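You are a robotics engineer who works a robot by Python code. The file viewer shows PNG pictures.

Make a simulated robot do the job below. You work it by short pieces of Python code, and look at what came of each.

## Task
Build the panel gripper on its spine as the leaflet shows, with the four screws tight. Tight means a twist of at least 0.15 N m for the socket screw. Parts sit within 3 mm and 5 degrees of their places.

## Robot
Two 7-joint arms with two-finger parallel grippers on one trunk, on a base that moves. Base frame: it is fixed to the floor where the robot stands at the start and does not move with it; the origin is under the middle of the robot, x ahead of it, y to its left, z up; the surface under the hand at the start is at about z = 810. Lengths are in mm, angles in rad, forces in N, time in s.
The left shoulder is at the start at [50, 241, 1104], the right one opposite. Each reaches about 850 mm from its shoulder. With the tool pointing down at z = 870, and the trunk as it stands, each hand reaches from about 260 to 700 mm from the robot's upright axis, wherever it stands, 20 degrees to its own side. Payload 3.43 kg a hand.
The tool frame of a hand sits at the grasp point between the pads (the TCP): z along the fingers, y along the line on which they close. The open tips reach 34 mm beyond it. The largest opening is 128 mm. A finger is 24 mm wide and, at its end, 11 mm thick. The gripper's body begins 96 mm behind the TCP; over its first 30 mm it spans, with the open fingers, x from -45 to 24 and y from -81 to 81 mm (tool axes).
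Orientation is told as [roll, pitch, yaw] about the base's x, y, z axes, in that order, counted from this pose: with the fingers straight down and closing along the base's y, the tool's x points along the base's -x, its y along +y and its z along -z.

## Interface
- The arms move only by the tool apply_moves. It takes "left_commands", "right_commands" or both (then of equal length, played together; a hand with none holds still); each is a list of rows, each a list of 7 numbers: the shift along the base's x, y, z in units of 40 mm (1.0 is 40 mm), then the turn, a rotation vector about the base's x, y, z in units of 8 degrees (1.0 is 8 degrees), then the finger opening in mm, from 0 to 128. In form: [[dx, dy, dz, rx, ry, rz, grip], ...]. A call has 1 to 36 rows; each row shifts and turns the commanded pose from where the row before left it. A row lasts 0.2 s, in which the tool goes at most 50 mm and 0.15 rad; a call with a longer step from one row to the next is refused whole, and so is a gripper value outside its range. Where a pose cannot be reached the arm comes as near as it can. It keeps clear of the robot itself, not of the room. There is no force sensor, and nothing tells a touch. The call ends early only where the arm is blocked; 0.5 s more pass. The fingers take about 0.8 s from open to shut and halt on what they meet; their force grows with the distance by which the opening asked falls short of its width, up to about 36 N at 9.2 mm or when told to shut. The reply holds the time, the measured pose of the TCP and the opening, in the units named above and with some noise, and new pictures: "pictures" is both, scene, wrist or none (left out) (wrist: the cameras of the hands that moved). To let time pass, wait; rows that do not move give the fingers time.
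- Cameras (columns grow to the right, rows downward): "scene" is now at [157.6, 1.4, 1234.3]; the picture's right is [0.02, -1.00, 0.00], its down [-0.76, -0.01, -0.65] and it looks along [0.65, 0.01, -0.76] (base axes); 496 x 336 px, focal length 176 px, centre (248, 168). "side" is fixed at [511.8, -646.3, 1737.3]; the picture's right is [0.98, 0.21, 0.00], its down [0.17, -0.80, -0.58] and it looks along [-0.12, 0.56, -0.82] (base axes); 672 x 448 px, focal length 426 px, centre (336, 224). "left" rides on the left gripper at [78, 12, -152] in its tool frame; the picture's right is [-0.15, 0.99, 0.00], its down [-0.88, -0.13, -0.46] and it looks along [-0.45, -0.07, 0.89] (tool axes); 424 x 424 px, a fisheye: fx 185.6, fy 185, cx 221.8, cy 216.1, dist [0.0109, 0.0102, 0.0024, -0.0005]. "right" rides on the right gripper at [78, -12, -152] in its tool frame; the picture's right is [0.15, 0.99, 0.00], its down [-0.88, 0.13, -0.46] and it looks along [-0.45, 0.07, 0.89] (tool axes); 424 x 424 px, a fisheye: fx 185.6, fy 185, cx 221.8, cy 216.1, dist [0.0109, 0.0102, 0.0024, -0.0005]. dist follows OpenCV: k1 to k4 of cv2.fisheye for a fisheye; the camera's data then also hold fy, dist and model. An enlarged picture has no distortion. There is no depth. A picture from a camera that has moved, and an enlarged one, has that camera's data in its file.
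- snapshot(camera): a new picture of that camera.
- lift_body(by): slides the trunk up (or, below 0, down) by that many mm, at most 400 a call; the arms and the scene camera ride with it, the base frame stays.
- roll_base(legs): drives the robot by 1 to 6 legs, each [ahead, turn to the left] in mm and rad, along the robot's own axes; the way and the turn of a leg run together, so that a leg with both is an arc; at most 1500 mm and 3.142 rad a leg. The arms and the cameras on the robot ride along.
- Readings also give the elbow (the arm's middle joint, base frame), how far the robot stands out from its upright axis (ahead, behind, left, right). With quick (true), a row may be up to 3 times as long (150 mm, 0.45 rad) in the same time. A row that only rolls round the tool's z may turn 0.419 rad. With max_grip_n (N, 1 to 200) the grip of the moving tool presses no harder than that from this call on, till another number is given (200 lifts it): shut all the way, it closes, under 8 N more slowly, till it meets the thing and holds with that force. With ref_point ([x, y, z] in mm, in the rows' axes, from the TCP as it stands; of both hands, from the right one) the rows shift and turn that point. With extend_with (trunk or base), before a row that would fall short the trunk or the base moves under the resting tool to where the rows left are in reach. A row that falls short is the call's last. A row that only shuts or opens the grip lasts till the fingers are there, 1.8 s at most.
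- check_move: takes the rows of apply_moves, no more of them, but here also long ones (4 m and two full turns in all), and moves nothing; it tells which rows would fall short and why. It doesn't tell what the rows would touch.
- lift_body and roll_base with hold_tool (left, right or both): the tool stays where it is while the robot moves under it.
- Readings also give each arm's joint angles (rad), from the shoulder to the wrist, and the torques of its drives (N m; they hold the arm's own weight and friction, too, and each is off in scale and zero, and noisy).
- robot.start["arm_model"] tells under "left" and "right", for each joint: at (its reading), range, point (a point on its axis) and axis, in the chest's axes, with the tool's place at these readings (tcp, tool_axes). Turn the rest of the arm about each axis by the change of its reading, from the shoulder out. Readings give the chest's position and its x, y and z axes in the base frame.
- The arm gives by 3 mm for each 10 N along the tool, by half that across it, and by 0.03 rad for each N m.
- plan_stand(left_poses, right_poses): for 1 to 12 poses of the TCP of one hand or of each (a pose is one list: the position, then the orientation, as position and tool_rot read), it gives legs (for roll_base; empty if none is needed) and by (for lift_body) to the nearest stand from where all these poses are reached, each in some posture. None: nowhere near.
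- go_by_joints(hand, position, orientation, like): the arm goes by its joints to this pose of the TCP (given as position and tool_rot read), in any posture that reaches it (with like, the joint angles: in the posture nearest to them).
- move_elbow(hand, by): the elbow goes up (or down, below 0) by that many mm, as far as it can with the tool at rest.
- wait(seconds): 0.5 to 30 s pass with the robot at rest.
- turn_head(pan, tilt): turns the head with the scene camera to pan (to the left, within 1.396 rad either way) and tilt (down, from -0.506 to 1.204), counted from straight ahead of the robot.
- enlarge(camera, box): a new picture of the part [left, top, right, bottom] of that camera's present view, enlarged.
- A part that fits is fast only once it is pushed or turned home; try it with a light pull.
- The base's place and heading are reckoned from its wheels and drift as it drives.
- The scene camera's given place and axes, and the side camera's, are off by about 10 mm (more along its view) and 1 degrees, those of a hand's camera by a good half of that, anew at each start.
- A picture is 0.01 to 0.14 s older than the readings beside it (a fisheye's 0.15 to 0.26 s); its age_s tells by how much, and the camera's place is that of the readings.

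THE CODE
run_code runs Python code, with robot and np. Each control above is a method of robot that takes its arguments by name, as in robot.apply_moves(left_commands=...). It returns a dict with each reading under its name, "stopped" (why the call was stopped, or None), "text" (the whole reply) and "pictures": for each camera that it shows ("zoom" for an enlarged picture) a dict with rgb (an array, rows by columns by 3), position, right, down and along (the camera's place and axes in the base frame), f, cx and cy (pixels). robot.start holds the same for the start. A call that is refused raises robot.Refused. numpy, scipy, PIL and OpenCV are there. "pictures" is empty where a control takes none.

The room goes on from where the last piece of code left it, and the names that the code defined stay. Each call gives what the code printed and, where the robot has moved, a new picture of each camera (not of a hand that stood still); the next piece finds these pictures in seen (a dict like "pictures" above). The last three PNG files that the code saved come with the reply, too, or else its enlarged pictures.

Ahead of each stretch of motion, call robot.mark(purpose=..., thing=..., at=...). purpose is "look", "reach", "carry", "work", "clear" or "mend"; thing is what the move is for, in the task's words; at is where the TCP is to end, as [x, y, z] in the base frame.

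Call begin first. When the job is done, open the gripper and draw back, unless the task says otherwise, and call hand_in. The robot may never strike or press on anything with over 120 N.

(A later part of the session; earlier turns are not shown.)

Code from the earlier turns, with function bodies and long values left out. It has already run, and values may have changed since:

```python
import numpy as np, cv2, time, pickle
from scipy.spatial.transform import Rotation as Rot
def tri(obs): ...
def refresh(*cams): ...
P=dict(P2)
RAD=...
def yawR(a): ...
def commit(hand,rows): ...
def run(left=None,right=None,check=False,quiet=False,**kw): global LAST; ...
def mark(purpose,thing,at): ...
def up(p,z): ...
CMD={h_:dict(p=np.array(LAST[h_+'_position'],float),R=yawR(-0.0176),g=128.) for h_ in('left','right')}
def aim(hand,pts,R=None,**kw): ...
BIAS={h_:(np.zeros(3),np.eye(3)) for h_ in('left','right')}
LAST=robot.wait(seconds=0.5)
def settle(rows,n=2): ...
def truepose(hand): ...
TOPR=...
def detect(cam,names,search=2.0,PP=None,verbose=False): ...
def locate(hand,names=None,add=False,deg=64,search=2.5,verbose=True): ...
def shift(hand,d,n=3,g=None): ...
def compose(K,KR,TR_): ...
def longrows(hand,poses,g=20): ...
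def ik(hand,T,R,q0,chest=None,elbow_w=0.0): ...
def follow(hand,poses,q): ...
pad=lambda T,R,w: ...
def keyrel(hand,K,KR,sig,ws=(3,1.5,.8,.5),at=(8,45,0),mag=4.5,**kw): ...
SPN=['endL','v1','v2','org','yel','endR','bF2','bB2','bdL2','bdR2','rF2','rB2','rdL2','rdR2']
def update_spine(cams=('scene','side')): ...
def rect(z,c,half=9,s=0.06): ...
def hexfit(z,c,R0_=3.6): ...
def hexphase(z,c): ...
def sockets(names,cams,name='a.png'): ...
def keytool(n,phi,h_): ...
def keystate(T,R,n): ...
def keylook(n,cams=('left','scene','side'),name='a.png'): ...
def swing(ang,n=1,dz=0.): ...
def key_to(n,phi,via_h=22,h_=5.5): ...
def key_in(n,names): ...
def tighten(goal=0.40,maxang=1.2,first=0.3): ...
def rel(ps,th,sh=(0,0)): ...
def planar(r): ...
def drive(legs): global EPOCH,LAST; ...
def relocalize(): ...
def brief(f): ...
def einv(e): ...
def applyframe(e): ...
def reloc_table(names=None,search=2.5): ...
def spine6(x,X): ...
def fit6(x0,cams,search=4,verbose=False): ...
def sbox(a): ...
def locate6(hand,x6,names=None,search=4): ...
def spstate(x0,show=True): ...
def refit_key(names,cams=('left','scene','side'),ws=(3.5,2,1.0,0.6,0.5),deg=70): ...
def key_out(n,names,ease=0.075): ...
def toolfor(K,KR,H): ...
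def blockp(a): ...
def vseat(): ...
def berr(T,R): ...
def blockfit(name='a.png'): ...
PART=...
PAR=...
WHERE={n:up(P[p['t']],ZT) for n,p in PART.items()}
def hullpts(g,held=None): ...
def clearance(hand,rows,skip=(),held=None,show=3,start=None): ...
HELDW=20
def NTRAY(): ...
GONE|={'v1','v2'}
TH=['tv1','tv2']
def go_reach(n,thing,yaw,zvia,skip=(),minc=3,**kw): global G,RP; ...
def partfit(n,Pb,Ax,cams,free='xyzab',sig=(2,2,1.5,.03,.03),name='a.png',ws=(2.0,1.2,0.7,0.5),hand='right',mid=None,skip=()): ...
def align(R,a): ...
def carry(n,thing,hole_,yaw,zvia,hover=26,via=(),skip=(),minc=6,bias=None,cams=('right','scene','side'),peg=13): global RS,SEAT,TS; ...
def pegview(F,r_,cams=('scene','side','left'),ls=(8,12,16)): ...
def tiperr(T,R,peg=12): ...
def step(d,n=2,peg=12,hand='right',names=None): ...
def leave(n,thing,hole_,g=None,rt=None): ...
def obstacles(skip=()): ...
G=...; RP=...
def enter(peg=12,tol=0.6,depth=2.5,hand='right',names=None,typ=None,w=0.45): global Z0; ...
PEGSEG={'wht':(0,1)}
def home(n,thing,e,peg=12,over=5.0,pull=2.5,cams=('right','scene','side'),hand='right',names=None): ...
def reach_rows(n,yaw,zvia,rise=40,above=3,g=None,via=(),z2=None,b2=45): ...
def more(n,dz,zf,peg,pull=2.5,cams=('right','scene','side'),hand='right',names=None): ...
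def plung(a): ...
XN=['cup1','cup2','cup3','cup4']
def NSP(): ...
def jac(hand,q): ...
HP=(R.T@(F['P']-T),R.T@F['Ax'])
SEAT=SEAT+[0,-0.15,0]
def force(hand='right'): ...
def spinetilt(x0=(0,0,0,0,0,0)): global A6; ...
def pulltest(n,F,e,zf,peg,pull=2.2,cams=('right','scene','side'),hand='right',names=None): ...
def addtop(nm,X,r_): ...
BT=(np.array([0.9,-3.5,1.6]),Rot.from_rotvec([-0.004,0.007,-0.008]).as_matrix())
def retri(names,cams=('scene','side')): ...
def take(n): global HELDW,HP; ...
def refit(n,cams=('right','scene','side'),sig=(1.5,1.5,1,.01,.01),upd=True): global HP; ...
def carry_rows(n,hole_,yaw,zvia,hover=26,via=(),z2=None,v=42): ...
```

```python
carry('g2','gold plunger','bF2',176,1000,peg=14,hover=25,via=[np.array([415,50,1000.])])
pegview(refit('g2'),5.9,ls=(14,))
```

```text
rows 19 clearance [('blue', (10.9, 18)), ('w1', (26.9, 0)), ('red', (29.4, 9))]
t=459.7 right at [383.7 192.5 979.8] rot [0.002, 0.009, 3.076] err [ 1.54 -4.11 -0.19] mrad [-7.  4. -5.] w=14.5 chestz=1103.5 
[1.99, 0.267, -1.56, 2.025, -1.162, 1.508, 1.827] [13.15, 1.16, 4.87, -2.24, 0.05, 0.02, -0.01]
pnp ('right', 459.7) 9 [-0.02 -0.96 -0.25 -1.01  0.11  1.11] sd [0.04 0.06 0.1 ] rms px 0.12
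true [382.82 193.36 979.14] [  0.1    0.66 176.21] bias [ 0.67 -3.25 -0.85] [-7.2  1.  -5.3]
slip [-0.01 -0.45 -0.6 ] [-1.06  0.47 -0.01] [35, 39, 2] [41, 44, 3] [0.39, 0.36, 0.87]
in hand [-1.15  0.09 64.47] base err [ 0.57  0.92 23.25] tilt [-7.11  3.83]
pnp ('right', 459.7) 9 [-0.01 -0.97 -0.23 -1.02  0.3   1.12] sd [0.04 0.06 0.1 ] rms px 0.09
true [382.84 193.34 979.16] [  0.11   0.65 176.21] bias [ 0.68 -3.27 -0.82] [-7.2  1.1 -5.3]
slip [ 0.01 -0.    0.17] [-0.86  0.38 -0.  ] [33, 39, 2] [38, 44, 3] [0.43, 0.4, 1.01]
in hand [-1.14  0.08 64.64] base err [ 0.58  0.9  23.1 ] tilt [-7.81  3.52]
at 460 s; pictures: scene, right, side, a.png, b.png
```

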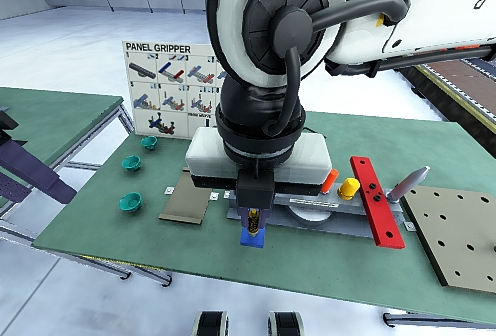

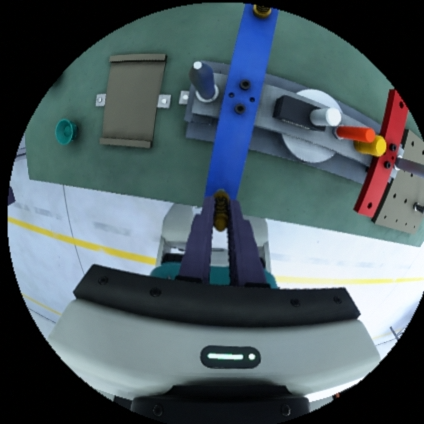

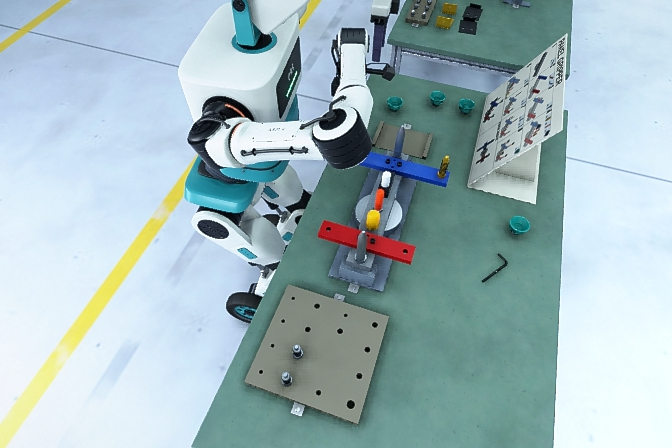

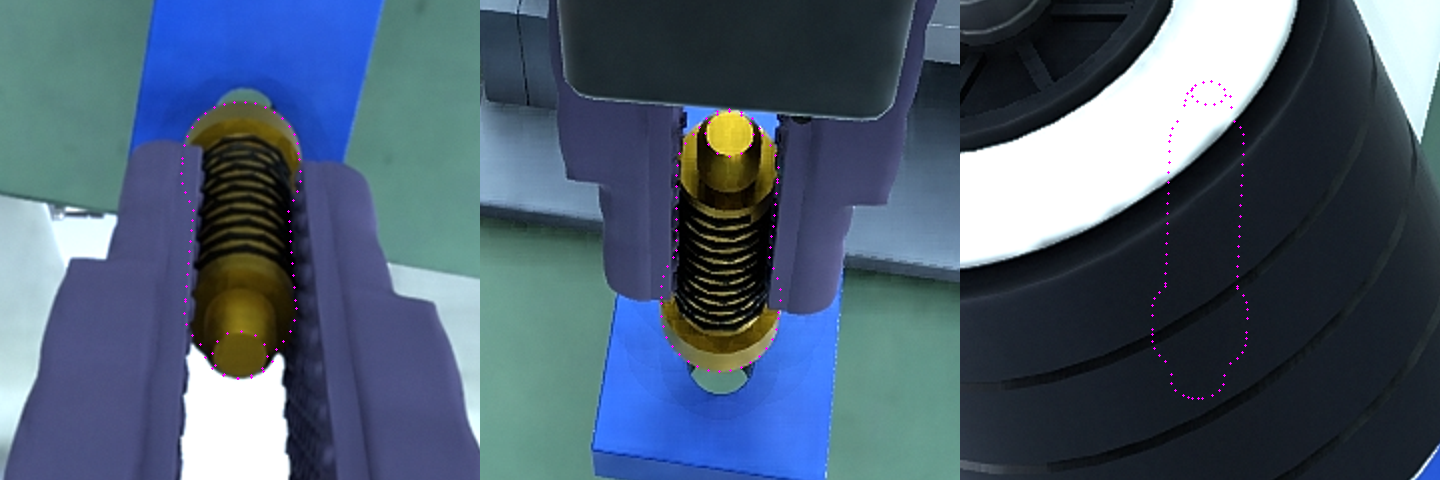

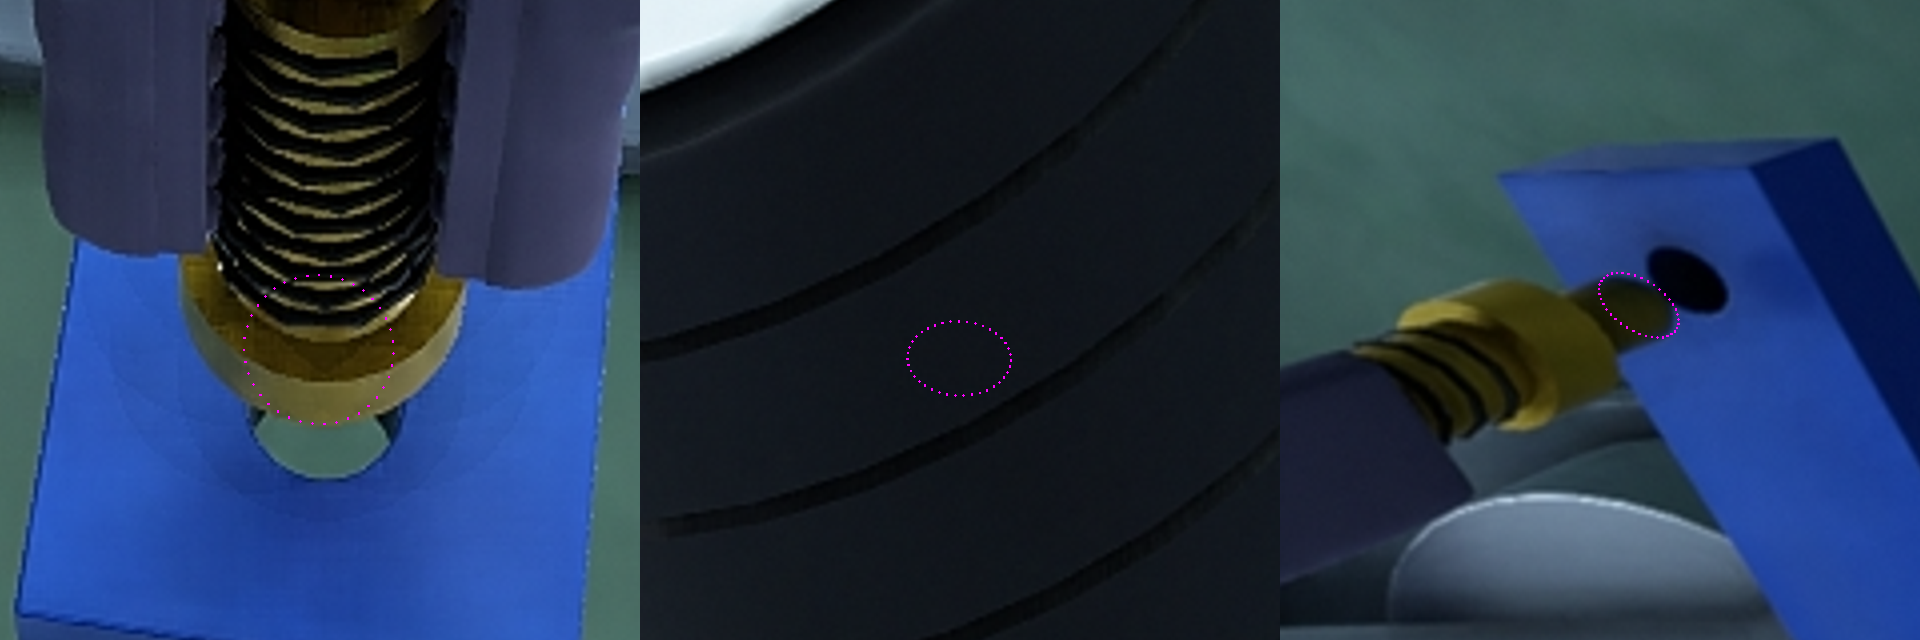

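```python
e=enter(peg=14,tol=0.7,depth=3,typ=np.array([0.5,-3.8,0.5]))
assert e[2]<-1.8
tq0=np.array(LAST['right_joint torques'])
F=home('g2','gold plunger',e,peg=14,over=5,pull=2.2,cams=('right','scene')); print(force())
```

```text
moved [-0.61 -0.62 -6.9 ] -> tip [ 0.3  -0.19  3.42] bias [ 0.9  -3.7   0.39] tq [12.85, 0.36, 4.62, -2.29]
moved [-0.18  0.11 -6.42] -> tip [ 0.43  0.4  -3.88] bias [ 1.5  -3.11 -0.49] tq [13.78, 0.75, 4.6, -2.33]
press -0.8805970085898025
moved [  0.     0.   -15.12] -> tip [  0.23  -0.01 -14.19] bias [ 1.41 -3.66  4.33] tq [11.61, 0.03, 3.08, -2.12]
PRESSED 4.8 mm; base [ 0.1   0.11 -0.36] tilt [-1.62  1.54] [34, 24] [41, 28]
moved [0.   0.   7.01] -> tip [  0.24   0.   -14.15] bias [ 1.37 -3.68 -2.65] tq [15.16, 1.03, 6.53, -2.71]
PULLED -2.2 mm; hand rose 0.04 base [ 0.1   0.13 -0.43] tilt [-3.06  0.21] [33, 20] [39, 27]
[-1.59 -0.63  7.01]
at 464 s; pictures: scene, right, side, a.png
```

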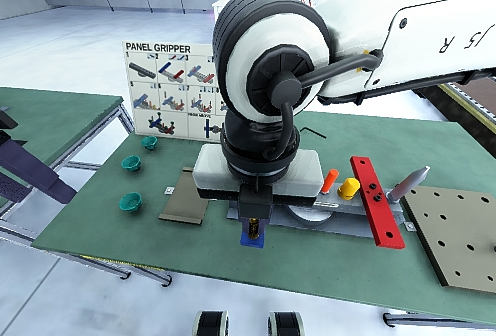

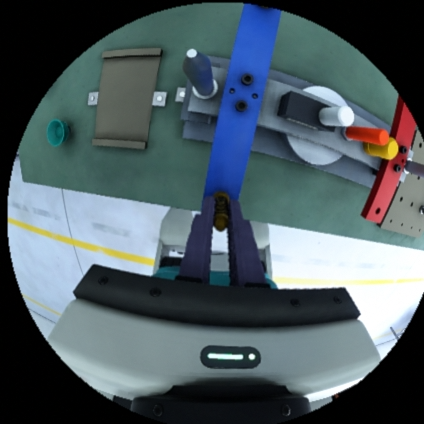

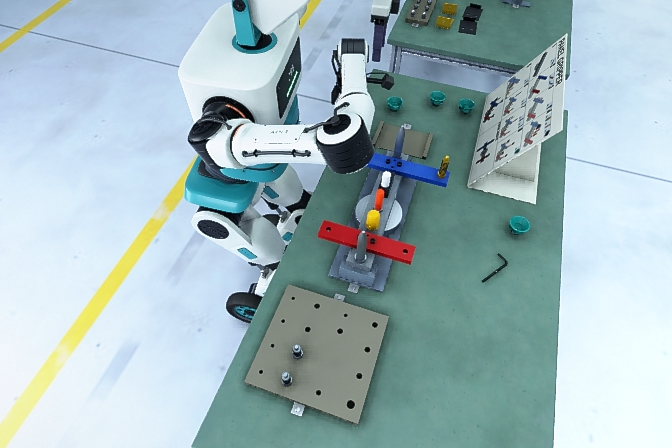

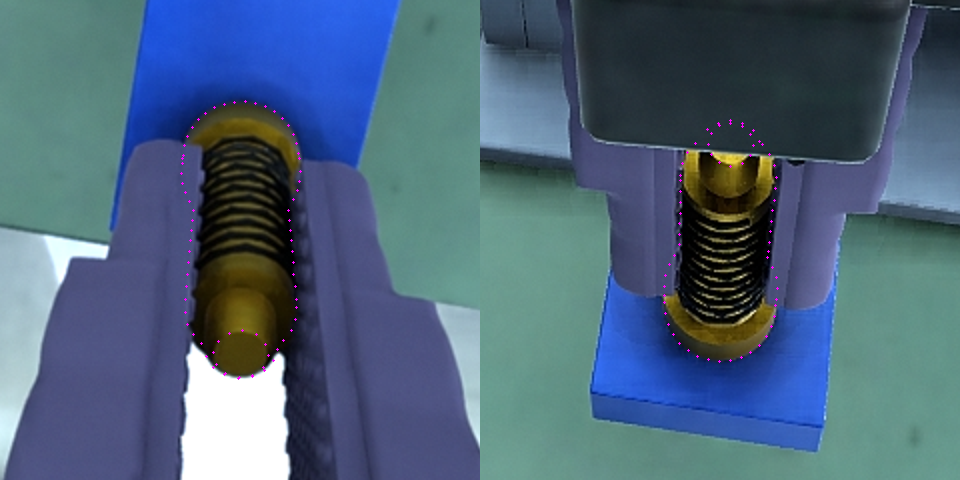

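```python
leave('g2','gold plunger','bF2',g=35,rt=6.5); addtop('nF',P['bF2']+[0,0,72.3],3.65)
def go_reach2(n,thing,yaw,pts,blend,g=35,minc=4,skip=()):
    global G,RP
    p=PART[n]; RP=yawR(np.radians(yaw)); G=WHERE[n]+[0,0,p['h']]; H_=WHERE[n]+[0,0,min(p['top']+37,p['h']+30)]
    rows=aim('right',[np.array(q,float) if len(q)==3 else up(G,q[0]) for q in pts]+[H_],R=RP,grip=g,v=44,blend=blend,rot=(0.15,0.8),gspan=(0.2,1))
    assert clearance('right',rows,skip=tuple(skip)+(n,))>minc
    mark('reach',thing,G)
    r=run(right=settle(rows,2),check=True); print(r['right_joint angles'])
    T,R=locate('right',NTRAY(),deg=70,search=3.5); print('off',RP.T@(T-G))
c=CMD['right']['p']+BIAS['right'][0]
go_reach2('w1','silver plunger',160,[c+[24,-2,52],[412,40,1004],[395,-150,990],[965]],[16,60,60,45])
```

```text
t=464.7 right at [383.4 191.4 959.9] rot [0.0, 0.005, 3.076] err [ 2.03 -4.71  1.34] mrad [-5.  7. -5.] w=34.6 chestz=1103.6 
rows 18 clearance [('g2', (2.6, 2)), ('w2', (20.9, 17)), ('blue', (36.6, 0))]
Traceback (most recent call last):
  File "code188", line 11, in <module>
    go_reach2('w1','silver plunger',160,[c+[24,-2,52],[412,40,1004],[395,-150,990],[965]],[16,60,60,45])
    ~~~~~~~~~^^^^^^^^^^^^^^^^^^^^^^^^^^^^^^^^^^^^^^^^^^^^^^^^^^^^^^^^^^^^^^^^^^^^^^^^^^^^^^^^^^^^^^^^^^^
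  File "code188", line 6, in go_reach2
    assert clearance('right',rows,skip=tuple(skip)+(n,))>minc
           ^^^^^^^^^^^^^^^^^^^^^^^^^^^^^^^^^^^^^^^^^^^^^^^^^^
AssertionError
at 465 s; pictures: scene, right, side
```

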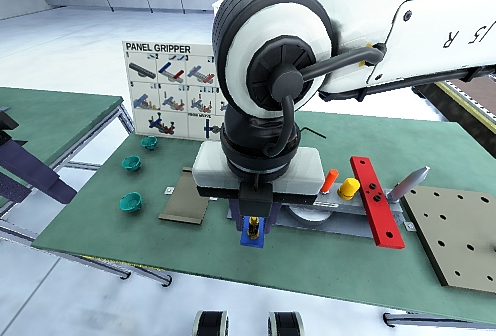

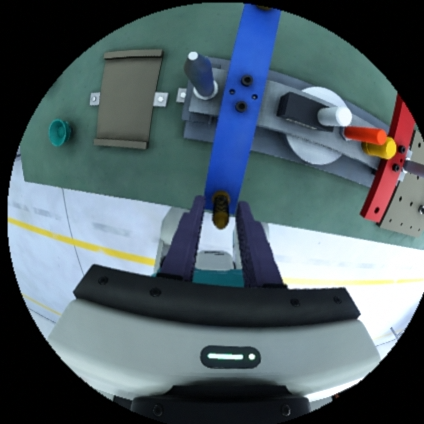

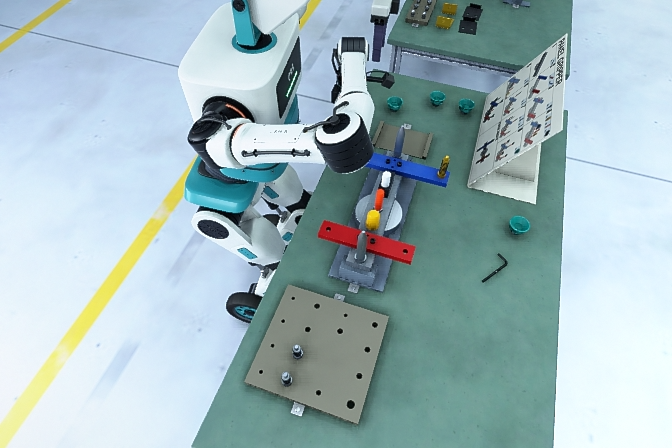

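```python
go_reach2('w1','silver plunger',160,[c+[44,-3,58],[418,40,1004],[395,-150,990],[965]],[18,60,60,45])
```

```text
rows 19 clearance [('g2', (7.9, 1)), ('w2', (20.9, 18)), ('blue', (36.2, 0))]
t=469.0 right at [ 383.8 -357.9  893.6] rot [0.002, -0.003, 2.794] err [ 2.62 -4.32 -1.2 ] mrad [-5. 10. -7.] w=34.6 chestz=1104.0 
[1.868, 1.834, -1.717, 1.868, -1.604, 1.731, 0.398]
pnp ('right', 469.0) 11 [-0.9   0.17  0.88 -0.25  0.88 -0.49] sd [0.09 0.05 0.12] rms px 0.21
true [ 383.17 -356.1   893.97] [  0.11  -0.19 160.07] bias [ 1.98 -2.52 -0.83] [-4.7 10.8 -6.9]
off [  0.68  -1.29 -27.57]
at 469 s; pictures: scene, right, side, 2542_zoom.png, 2543_zoom.png, 2544_zoom.png
```

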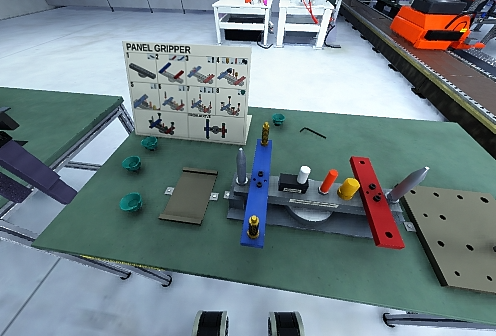

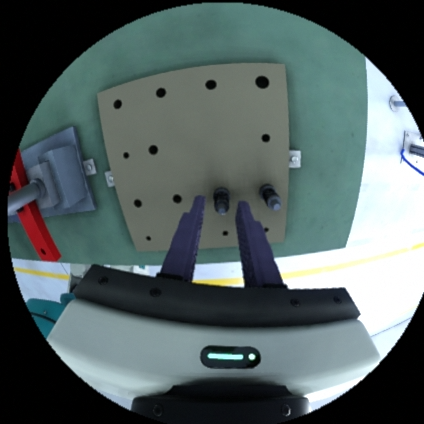

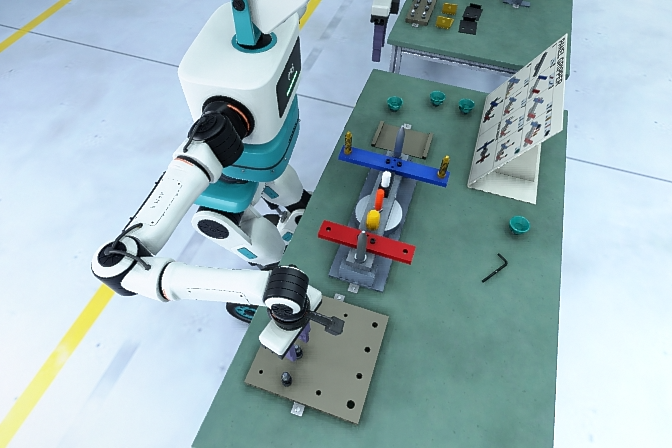

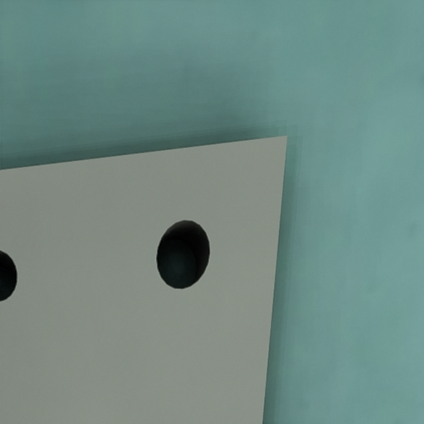

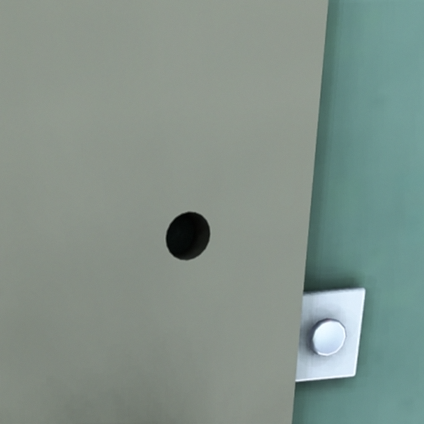

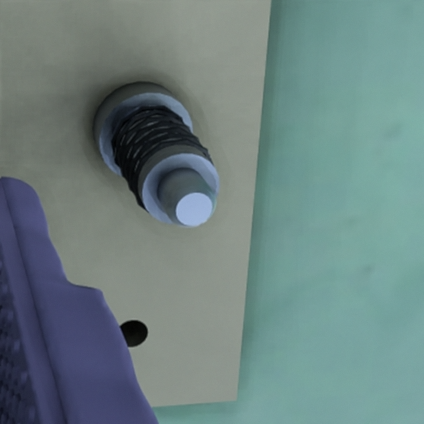

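```python
PAR['w']=PAR['g']-[0,0,0,0,22,22]
update_spine(); retri(['nF'])
take('w1')
BS=(np.array([1.0,-3.8,1.3]),Rot.from_rotvec([-0.003,0.007,-0.008]).as_matrix())
carry('w1','silver plunger','rB2',155,1000,peg=14,hover=25,via=[np.array([575,-225,1000.])])
pegview(refit('w1'),5.9,ls=(14,),cams=('scene','side'))
```

```text
spine shift [ 0.03  0.05 -0.46] 20 rms 0.28
nF seen by 1
t=470.8 right at [ 382.2 -358.5  866.8] rot [-0.005, 0.002, 2.795] err [ 2.1  -3.94 -0.43] mrad [-1.  7. -4.] w=14.4 chestz=1107.2 
pnp ('right', 470.8) 10 [-0.36  0.44 -0.59  0.82  0.22 -2.2 ] sd [0.07 0.05 0.11] rms px 0.27
true [ 381.67 -358.06  867.77] [ -0.14   0.26 159.96] bias [ 1.56 -3.5   0.54] [-3.8  5.6 -7.5]
in hand [-0.31  0.39 51.37] [   4.55   -2.53 -999.99] [-0.58 -1.2   0.  ] [27] [36] [0.5]
rows 17 clearance [('red', (10.9, 16)), ('w2', (24.7, 2)), ('sRb', (57.2, 16))]
t=474.8 right at [575.2 -93.9 967.8] rot [-0.003, 0.001, 2.704] err [ 1.3  -5.17  1.34] mrad [-1. 10. -9.] w=14.4 chestz=1104.2 
[1.822, 0.92, -1.607, 1.632, -1.408, 1.721, 1.173] [15.75, -1.43, 5.2, -0.89, -0.05, 0.03, 0.05]
pnp ('right', 474.8) 3 [ 0.93 -0.62 -0.17  3.12  4.86 -0.78] sd [0.59 0.27 0.45] rms px 0.44
true [576.59 -93.38 966.98] [ -0.31  -0.05 154.98] bias [ 2.69 -4.65  0.52] [ 1.8 10.7 -8.2]
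slip [-0.63 -0.18  0.97] [0.79 1.18 0.  ] [30, 38, 7] [35, 44, 25] [0.56, 0.41, 2.12]
in hand [-0.94  0.22 52.34] base err [ 1.01 -0.17 23.25] tilt [ 3.89 -6.26]
pnp ('right', 474.8) 2 [ 0.13 -0.16 -0.39 -1.    0.74 -1.29] sd [0.57 0.25 0.42] rms px 0.01
true [575.79 -92.92 966.75] [ -0.19   0.27 154.96] bias [ 1.9  -4.19  0.29] [-2.3  6.6 -8.8]
slip [ 0.11 -0.2  -0.61] [3.64 1.79 0.03] [20, 38, 19] [32, 43, 27] [0.86, 0.5, 0.82]
in hand [-0.83  0.02 51.74] base err [ 0.61  0.21 23.62] tilt [ 2.31 -5.3 ]
at 475 s; pictures: scene, right, side, a.png, b.png
```

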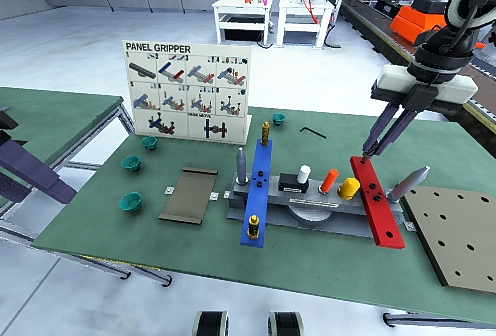

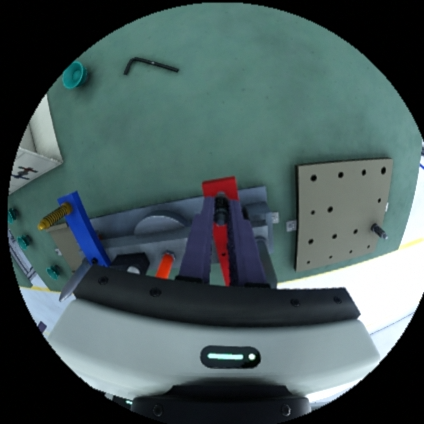

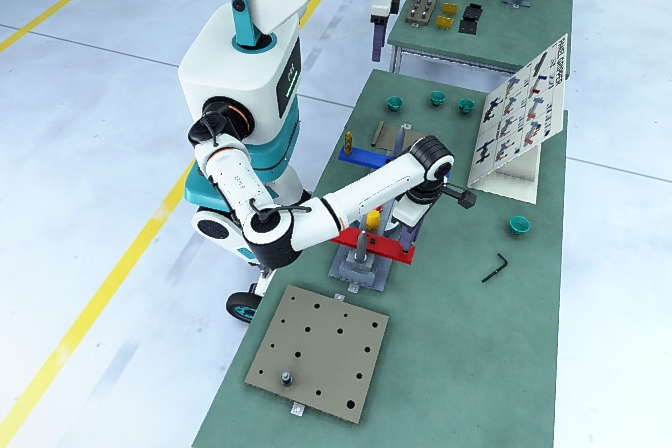

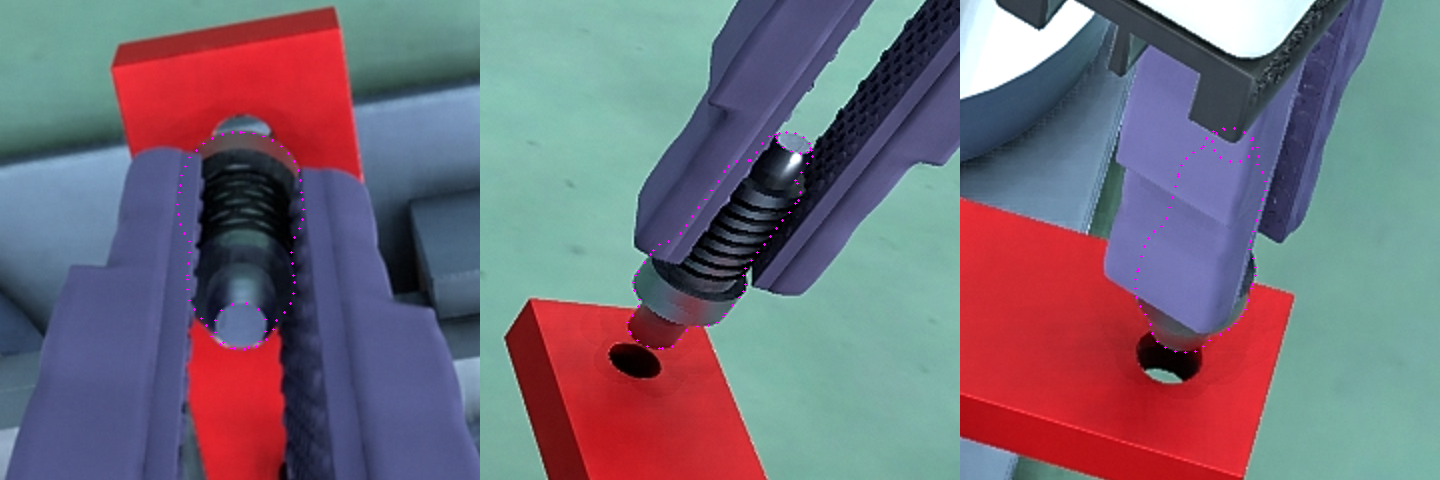

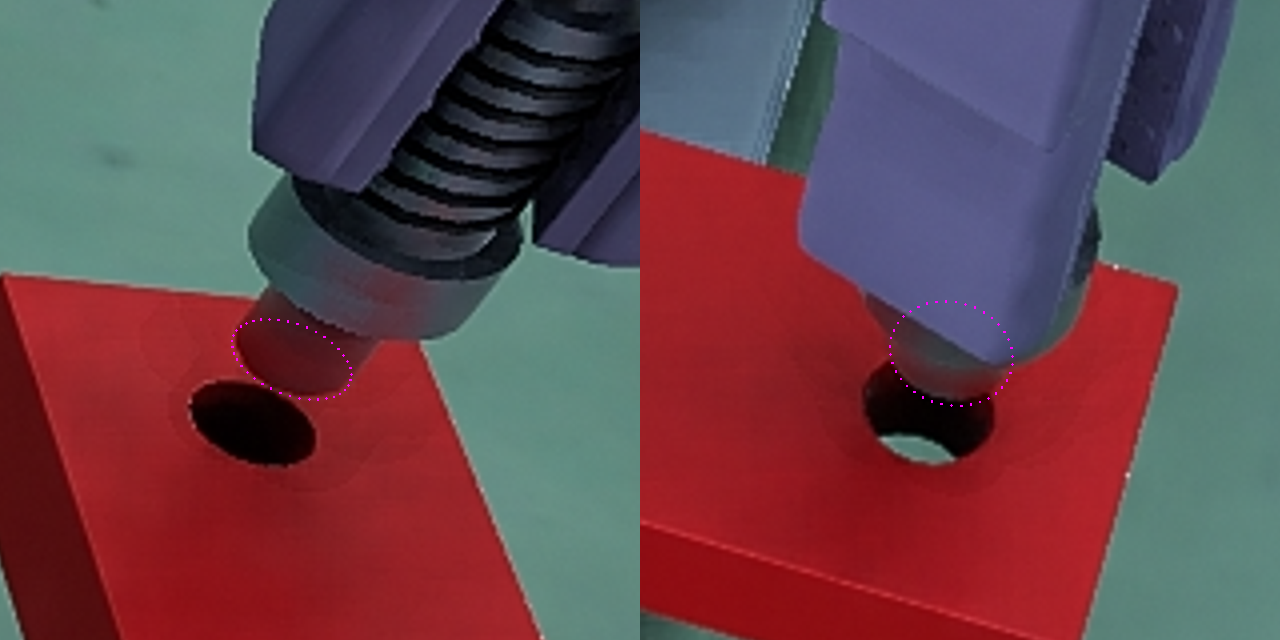

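```python
def NSP(): return [n for n in ['endL','org','yel','bdL2','bdR2','rdL2','rdR2','endR','bB2','rB2','bF2','rF2','vacS']+XN+TH if n not in GONE and n in P]
refresh('scene','side')
for c in('scene','side'): detect(c,[n for n in SPN if n not in GONE],search=1.5,verbose=True)
F=refit('w1'); print(tiperr(*truepose('right'),14))
```

```text
scene pinL [ 0.04 -0.02] 3.03 72 19.77 True
scene bdL2 [ 0.   -0.01] 3.46 67 7.09 True
scene bdR2 [-0.05  0.  ] 3.46 68 7.38 True
scene nF [-0.09  0.2 ] 3.63 70 16.71 True
scene nB [-0.04 -0.05] 3.64 61 7.41 True
scene yelS [-0.09  0.05] 10.98 58 6.08 True
scene rB2 [-0.04 -0.06] 6.26 71 5.06 True
scene rdL2 [ 0.05 -0.1 ] 3.42 71 5.72 True
scene rdR2 [-0.01 -0.09] 3.39 72 5.71 True
scene rF2 [-0.06  0.05] 6.26 72 8.09 True
scene pinR [0.18 0.17] 3.0 67 6.94 True
side pinL [ 0.04 -0.17] 3.01 63 6.24 True
side nF [-0.15  0.04] 3.6 63 3.33 True
side bdL2 [-0.23 -0.92] 4.02 43 0.21 False
side bdR2 [0.95 0.46] 3.42 33 0.06 False
side nB [ 0.54 -0.32] 3.75 39 0.31 False
side yelS [-0.09 -0.18] 10.96 42 3.56 False
side rF2 [-2.07 -1.08] 6.45 30 0.08 False
side pinR [0.05 0.11] 3.02 72 13.66 True
side rdL2 [0.21 0.1 ] 3.17 55 4.07 True
side rdR2 [2.29 0.25] 2.9 31 0.18 False
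side rB2 [-0.18 -0.02] 6.34 36 2.61 False
pnp ('right', 474.8) 11 [ 0.35 -0.32 -0.35  0.31  1.84 -0.95] sd [0.18 0.11 0.09] rms px 0.14
true [576.01 -93.08 966.79] [ -0.24   0.18 154.97] bias [ 2.11 -4.35  0.33] [-1.   7.7 -8.4]
slip [-0.29 -0.06  0.06] [4.1  0.08 0.05] [11, 38, 23] [33, 44, 26] [1.54, 0.41, 0.48]
in hand [-1.12 -0.04 51.8 ] base err [ 0.53  0.29 23.6 ] tilt [ 7.09 -8.42]
[0.43 0.41 9.61]
at 475 s; pictures: a.png
```

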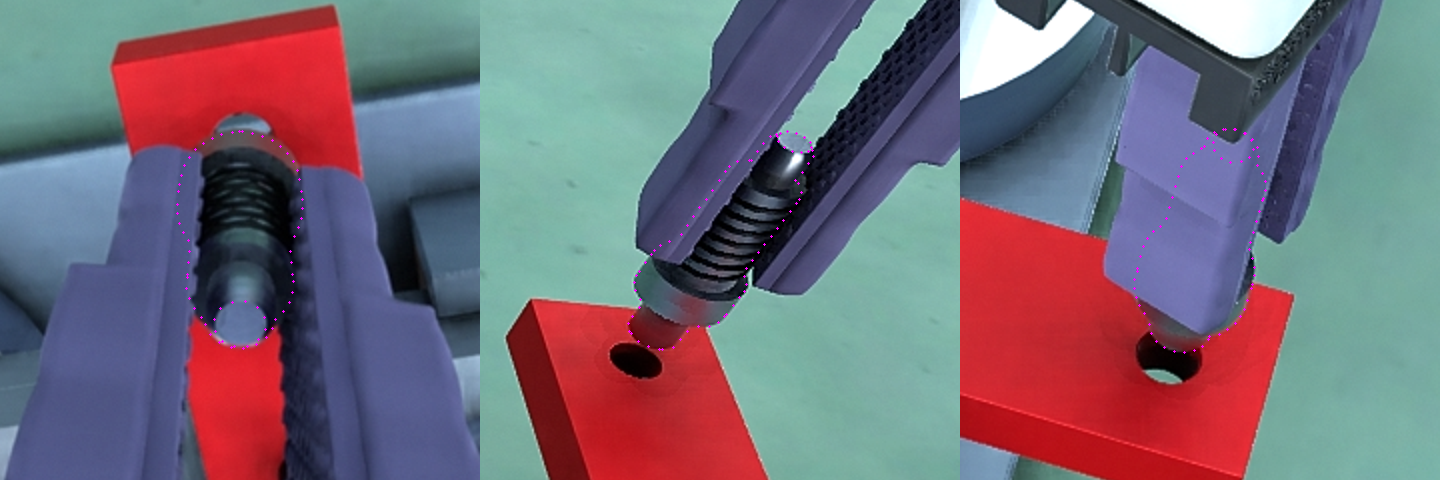

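```python
e=enter(peg=14,tol=0.7,depth=3,typ=np.array([1.5,-4.0,1.0]))
assert e[2]<-1.8
tq0=np.array(LAST['right_joint torques'])
F=home('w1','silver plunger',e,peg=14,over=5.5,pull=2.2); print(force())
```

```text
moved [-0.16 -0.57 -7.11] -> tip [-0.45  0.05  3.25] bias [ 1.42 -4.09  1.09] tq [15.03, -1.35, 5.21, -0.97]
moved [ 0.27 -0.03 -6.25] -> tip [-0.51  0.39 -4.23] bias [ 1.03 -3.68 -0.14] tq [15.03, -1.28, 5.33, -0.74]
press -1.2269023127954597
moved [  0.     0.   -15.27] -> tip [ -0.65   0.48 -14.46] bias [ 0.97 -3.45  4.9 ] tq [11.76, -2.12, 3.72, -0.84]
PRESSED 5.0 mm; base [ 0.17 -0.23 -0.15] tilt [-2.62  3.94] [25, 25, 11] [31, 30, 12]
moved [0.   0.   7.24] -> tip [ -0.71   0.48 -14.39] bias [ 0.98 -3.44 -2.27] tq [19.6, -2.36, 7.83, -0.72]
PULLED -2.1 mm; hand rose 0.08 base [ 0.09 -0.18 -0.2 ] tilt [1.24 3.88] [25, 26, 9] [31, 30, 10]
[0.03 1.76 9.34]
at 479 s; pictures: scene, right, side, a.png
```

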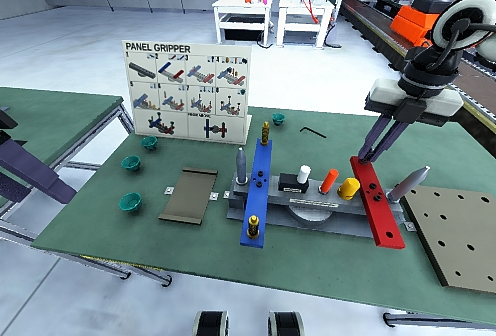

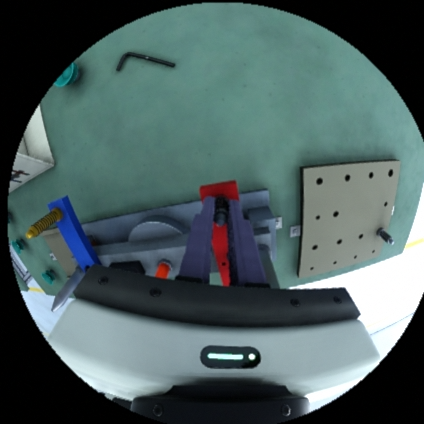

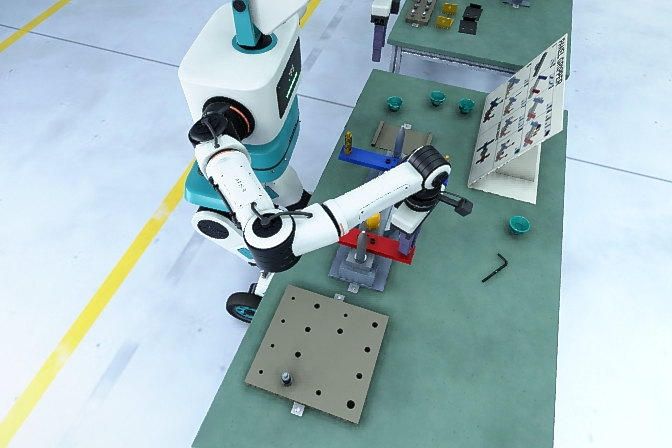

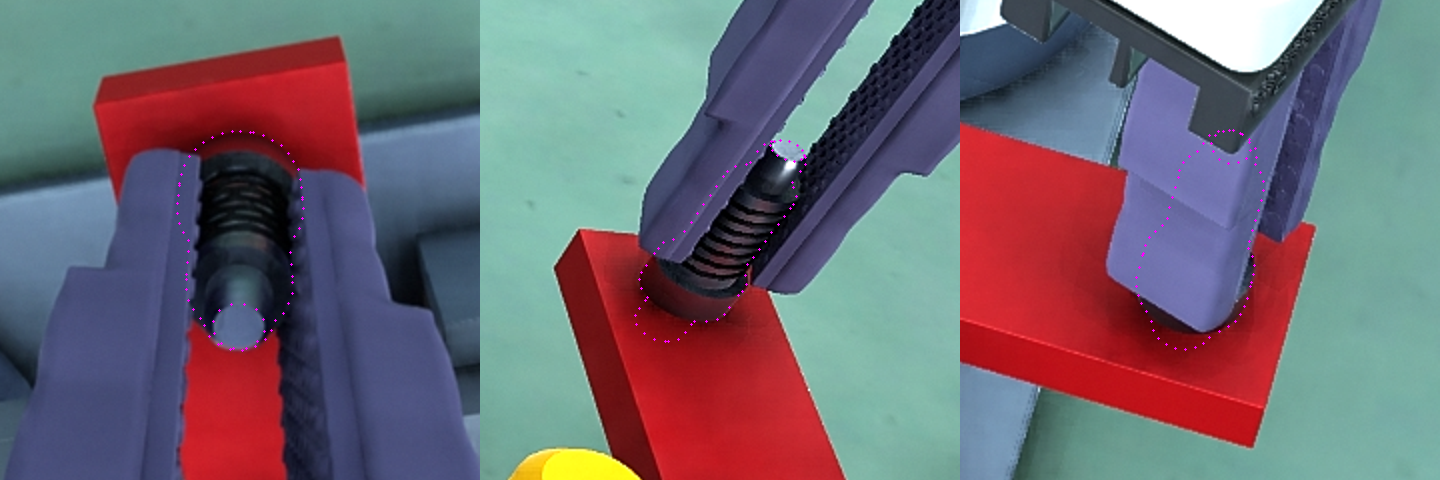

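```python
leave('w1','silver plunger','rB2',g=35,rt=6.5); addtop('mB',P['rB2']+[0,0,50.2],3.65)
BT=(np.array([1.2,-3.5,0.8]),Rot.from_rotvec([-0.004,0.008,-0.007]).as_matrix()); BIAS['right']=BT
c=CMD['right']['p']+BIAS['right'][0]
go_reach2('w2','silver plunger',155,[c+[0,0,66],[555,-230,1000],[960]],[22,60,45])
```

```text
t=480.2 right at [574.3 -90.8 946.6] rot [0.0, 0.004, 2.705] err [ 0.29 -1.47  1.53] mrad [-5.  9. -8.] w=35.4 chestz=1103.5 
rows 15 clearance [('w1', (7.9, 0)), ('red', (22.4, 0)), ('pin2', (55.4, 0))]
t=484.3 right at [ 375.2 -419.   897.3] rot [0.0, 0.004, 2.705] err [ 1.43 -5.86  1.7 ] mrad [-6.  4. -7.] w=35.4 chestz=1104.7 
[1.869, 1.841, -1.693, 1.665, -1.634, 1.74, 0.274]
pnp ('right', 484.3) 11 [-1.28  0.76 -1.53 -1.87 -0.04 -1.82] sd [0.1  0.07 0.15] rms px 0.27
true [ 373.41 -417.83  896.83] [  0.05   0.2  154.97] bias [-0.36 -4.68  1.23] [-6.2  5.2 -7.5]
off [ -0.91   1.73 -30.43]
at 484 s; pictures: scene, right, side, 2704_zoom.png, 2705_zoom.png, 2706_zoom.png
```

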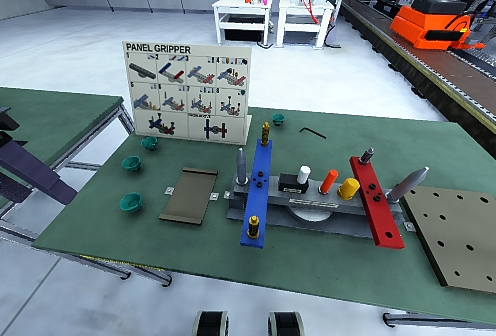

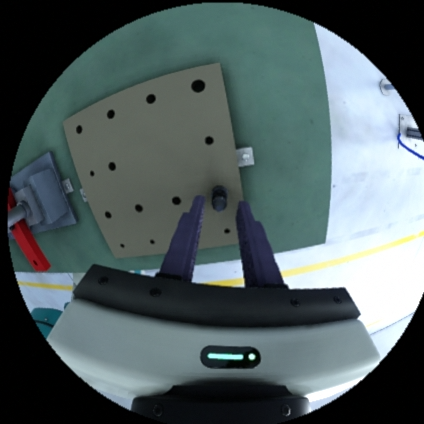

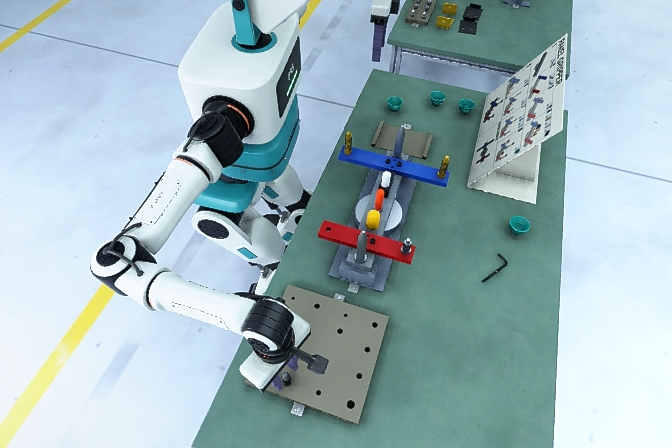

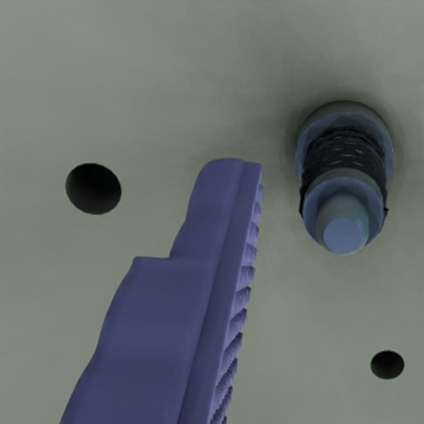

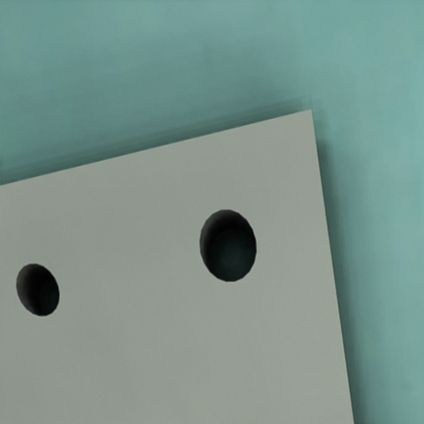

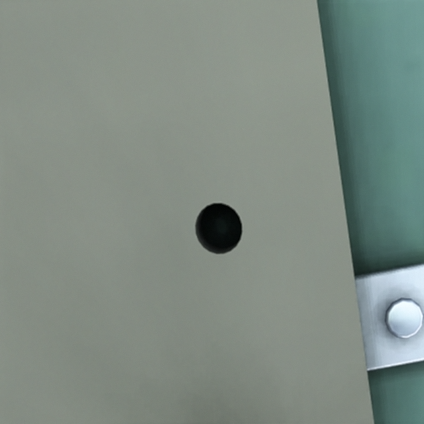

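```python
update_spine(); retri(['mB','nF','nB','pinR'])
take('w2')
BS=(np.array([0.6,-4.0,1.0]),Rot.from_rotvec([-0.003,0.007,-0.008]).as_matrix())
carry('w2','silver plunger','rF2',145,995,peg=14,hover=25)
pegview(refit('w2'),5.9,ls=(14,),cams=('scene','side'))
```

```text
spine shift [-0.03 -0.01  0.38] 20 rms 0.24
mB [-0.04 -0.06  0.05] [0.06 0.06]
nF seen by 1
nB [-0.01 -0.06 -0.06] [0.04 0.04]
pinR [0.15 0.12 0.  ] [0.06 0.06]
t=486.1 right at [ 377.5 -417.7  866.7] rot [0.001, 0.004, 2.705] err [ 2.18 -5.74  1.53] mrad [-9.  2. -8.] w=14.4 chestz=1104.7 
pnp ('right', 486.1) 10 [-0.8  -0.46  0.69 -0.66 -0.2  -0.19] sd [0.07 0.07 0.14] rms px 0.17
true [ 376.81 -416.02  866.39] [  0.02   0.23 154.93] bias [ 1.49 -4.07  1.23] [-8.1  1.8 -8.6]
in hand [-1.32 -0.11 49.99] [   3.94    0.32 -999.99] [0.88 1.18 0.  ] [26] [40] [0.85]
rows 16 clearance [('red', (10.9, 15)), ('sRf', (51.1, 14)), ('pin2', (55.2, 12))]
t=489.9 right at [387.6 -71.1 967.3] rot [0.004, -0.001, 2.535] err [ 1.14 -4.32  1.9 ] mrad [-3. 13. -4.] w=14.3 chestz=1106.9 
[1.707, 1.244, -1.314, 2.37, -1.257, 1.808, 1.791] [8.57, -0.7, 3.96, -1.3, 0.01, -0.12, -0.03]
pnp ('right', 489.9) 15 [-1.41  0.65  0.37 -0.14 -0.86 -2.11] sd [0.04 0.04 0.1 ] rms px 0.23
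true [387.84 -70.7  967.8 ] [  0.2    0.11 145.14] bias [ 1.39 -3.92  2.41] [-4.5 10.5 -5.6]
slip [-0.17  0.22  0.94] [-3.54 -5.33  0.  ] [27, 34, 22] [33, 37, 23] [0.53, 0.5, 0.43]
in hand [-1.48  0.11 50.93] base err [ 0.35 -0.09 25.46] tilt [3.66 7.85]
pnp ('right', 489.9) 15 [-1.45  0.64  0.4  -0.04 -0.9  -2.16] sd [0.04 0.05 0.1 ] rms px 0.21
true [387.81 -70.71 967.84] [  0.2    0.11 145.14] bias [ 1.35 -3.93  2.44] [-4.4 10.5 -5.6]
slip [ 0.02 -0.02  0.02] [-0.84 -0.12  0.  ] [25, 36, 23] [34, 37, 24] [0.64, 0.43, 0.5]
in hand [-1.47  0.09 50.96] base err [ 0.34 -0.08 25.48] tilt [3.   8.33]
at 490 s; pictures: scene, right, side, a.png, b.png
```

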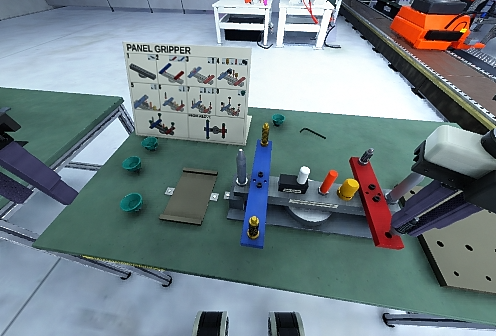

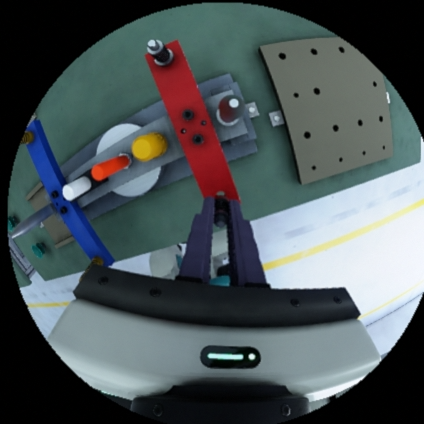

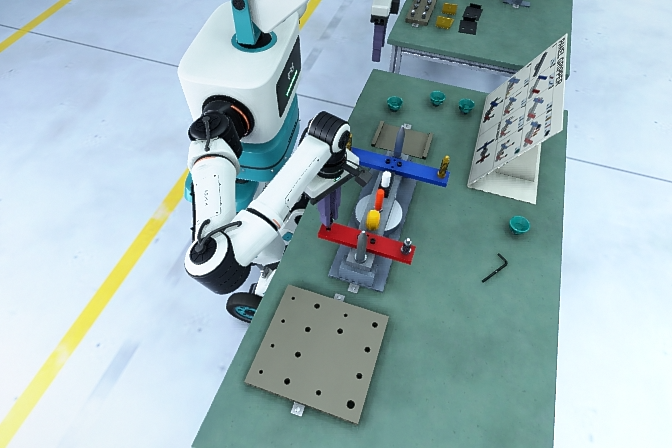

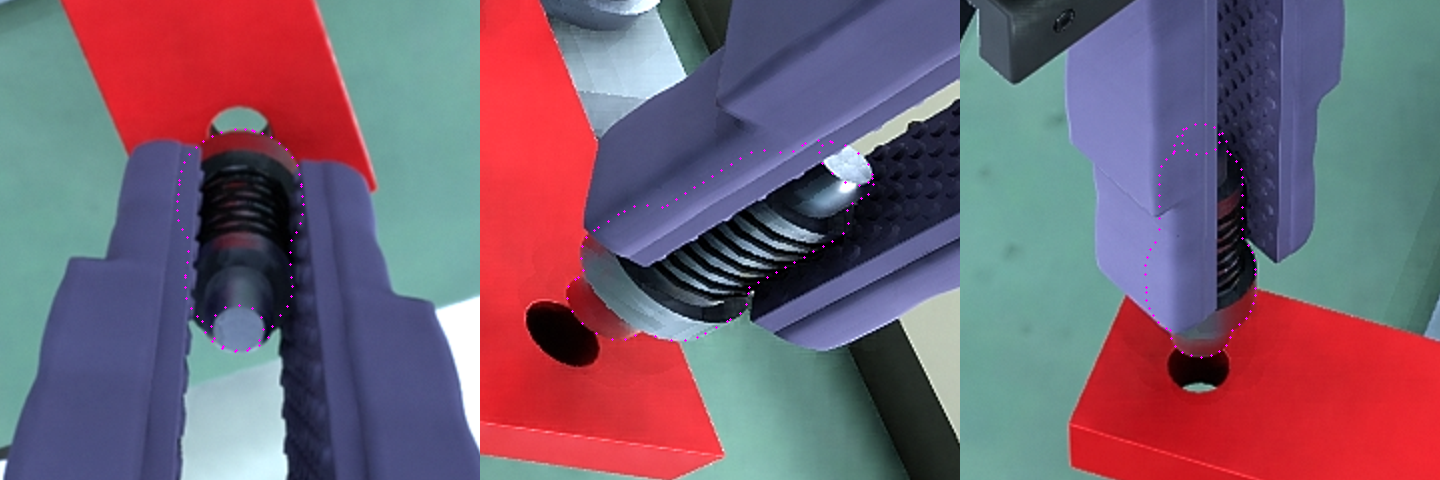

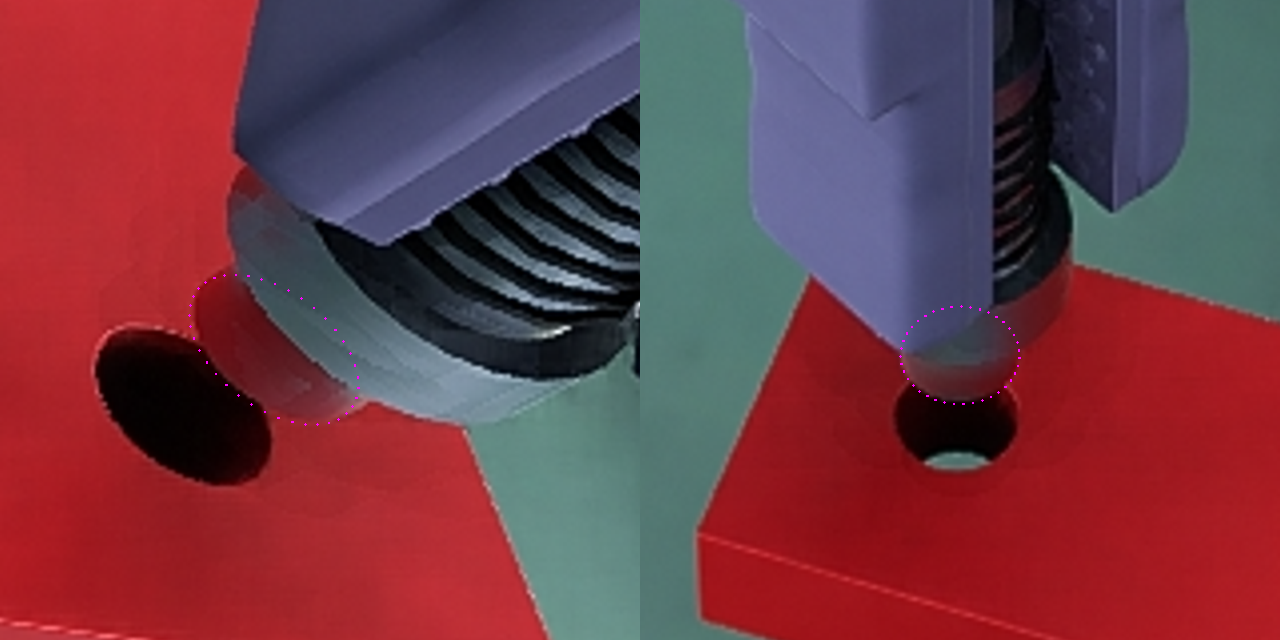

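```python
e=enter(peg=14,tol=0.7,depth=3,typ=np.array([1.0,-3.9,1.3]))
assert e[2]<-1.8
tq0=np.array(LAST['right_joint torques'])
F=home('w2','silver plunger',e,peg=14,over=5.5,pull=2.2); print(force())
```

```text
moved [-0.14  0.19 -8.16] -> tip [ 0.25 -0.19  2.69] bias [ 1.42 -4.15  1.81] tq [8.7, -0.78, 3.79, -1.44]
moved [-0.15  0.12 -5.69] -> tip [-0.56 -0.23 -3.51] bias [ 0.75 -4.32  1.3 ] tq [8.12, -0.71, 3.65, -1.24]
press -0.513818117056644
moved [  0.     0.   -15.99] -> tip [ -0.23  -0.04 -14.76] bias [ 0.96 -4.13  6.04] tq [5.69, -1.49, 2.06, -0.51]
PRESSED 4.7 mm; base [ 0.   -0.11 -0.06] tilt [-0.13  4.02] [27, 22, 9] [32, 27, 12]
moved [0.   0.   6.94] -> tip [ -0.22  -0.02 -14.76] bias [ 1.01 -4.11 -0.9 ] tq [9.0, -1.54, 4.77, -1.12]
PULLED -2.2 mm; hand rose 0.0 base [ 0.01 -0.18 -0.12] tilt [0.51 5.34] [28, 18, 14] [32, 25, 14]
[-0.17  3.64  3.89]
at 494 s; pictures: scene, right, side, a.png
```

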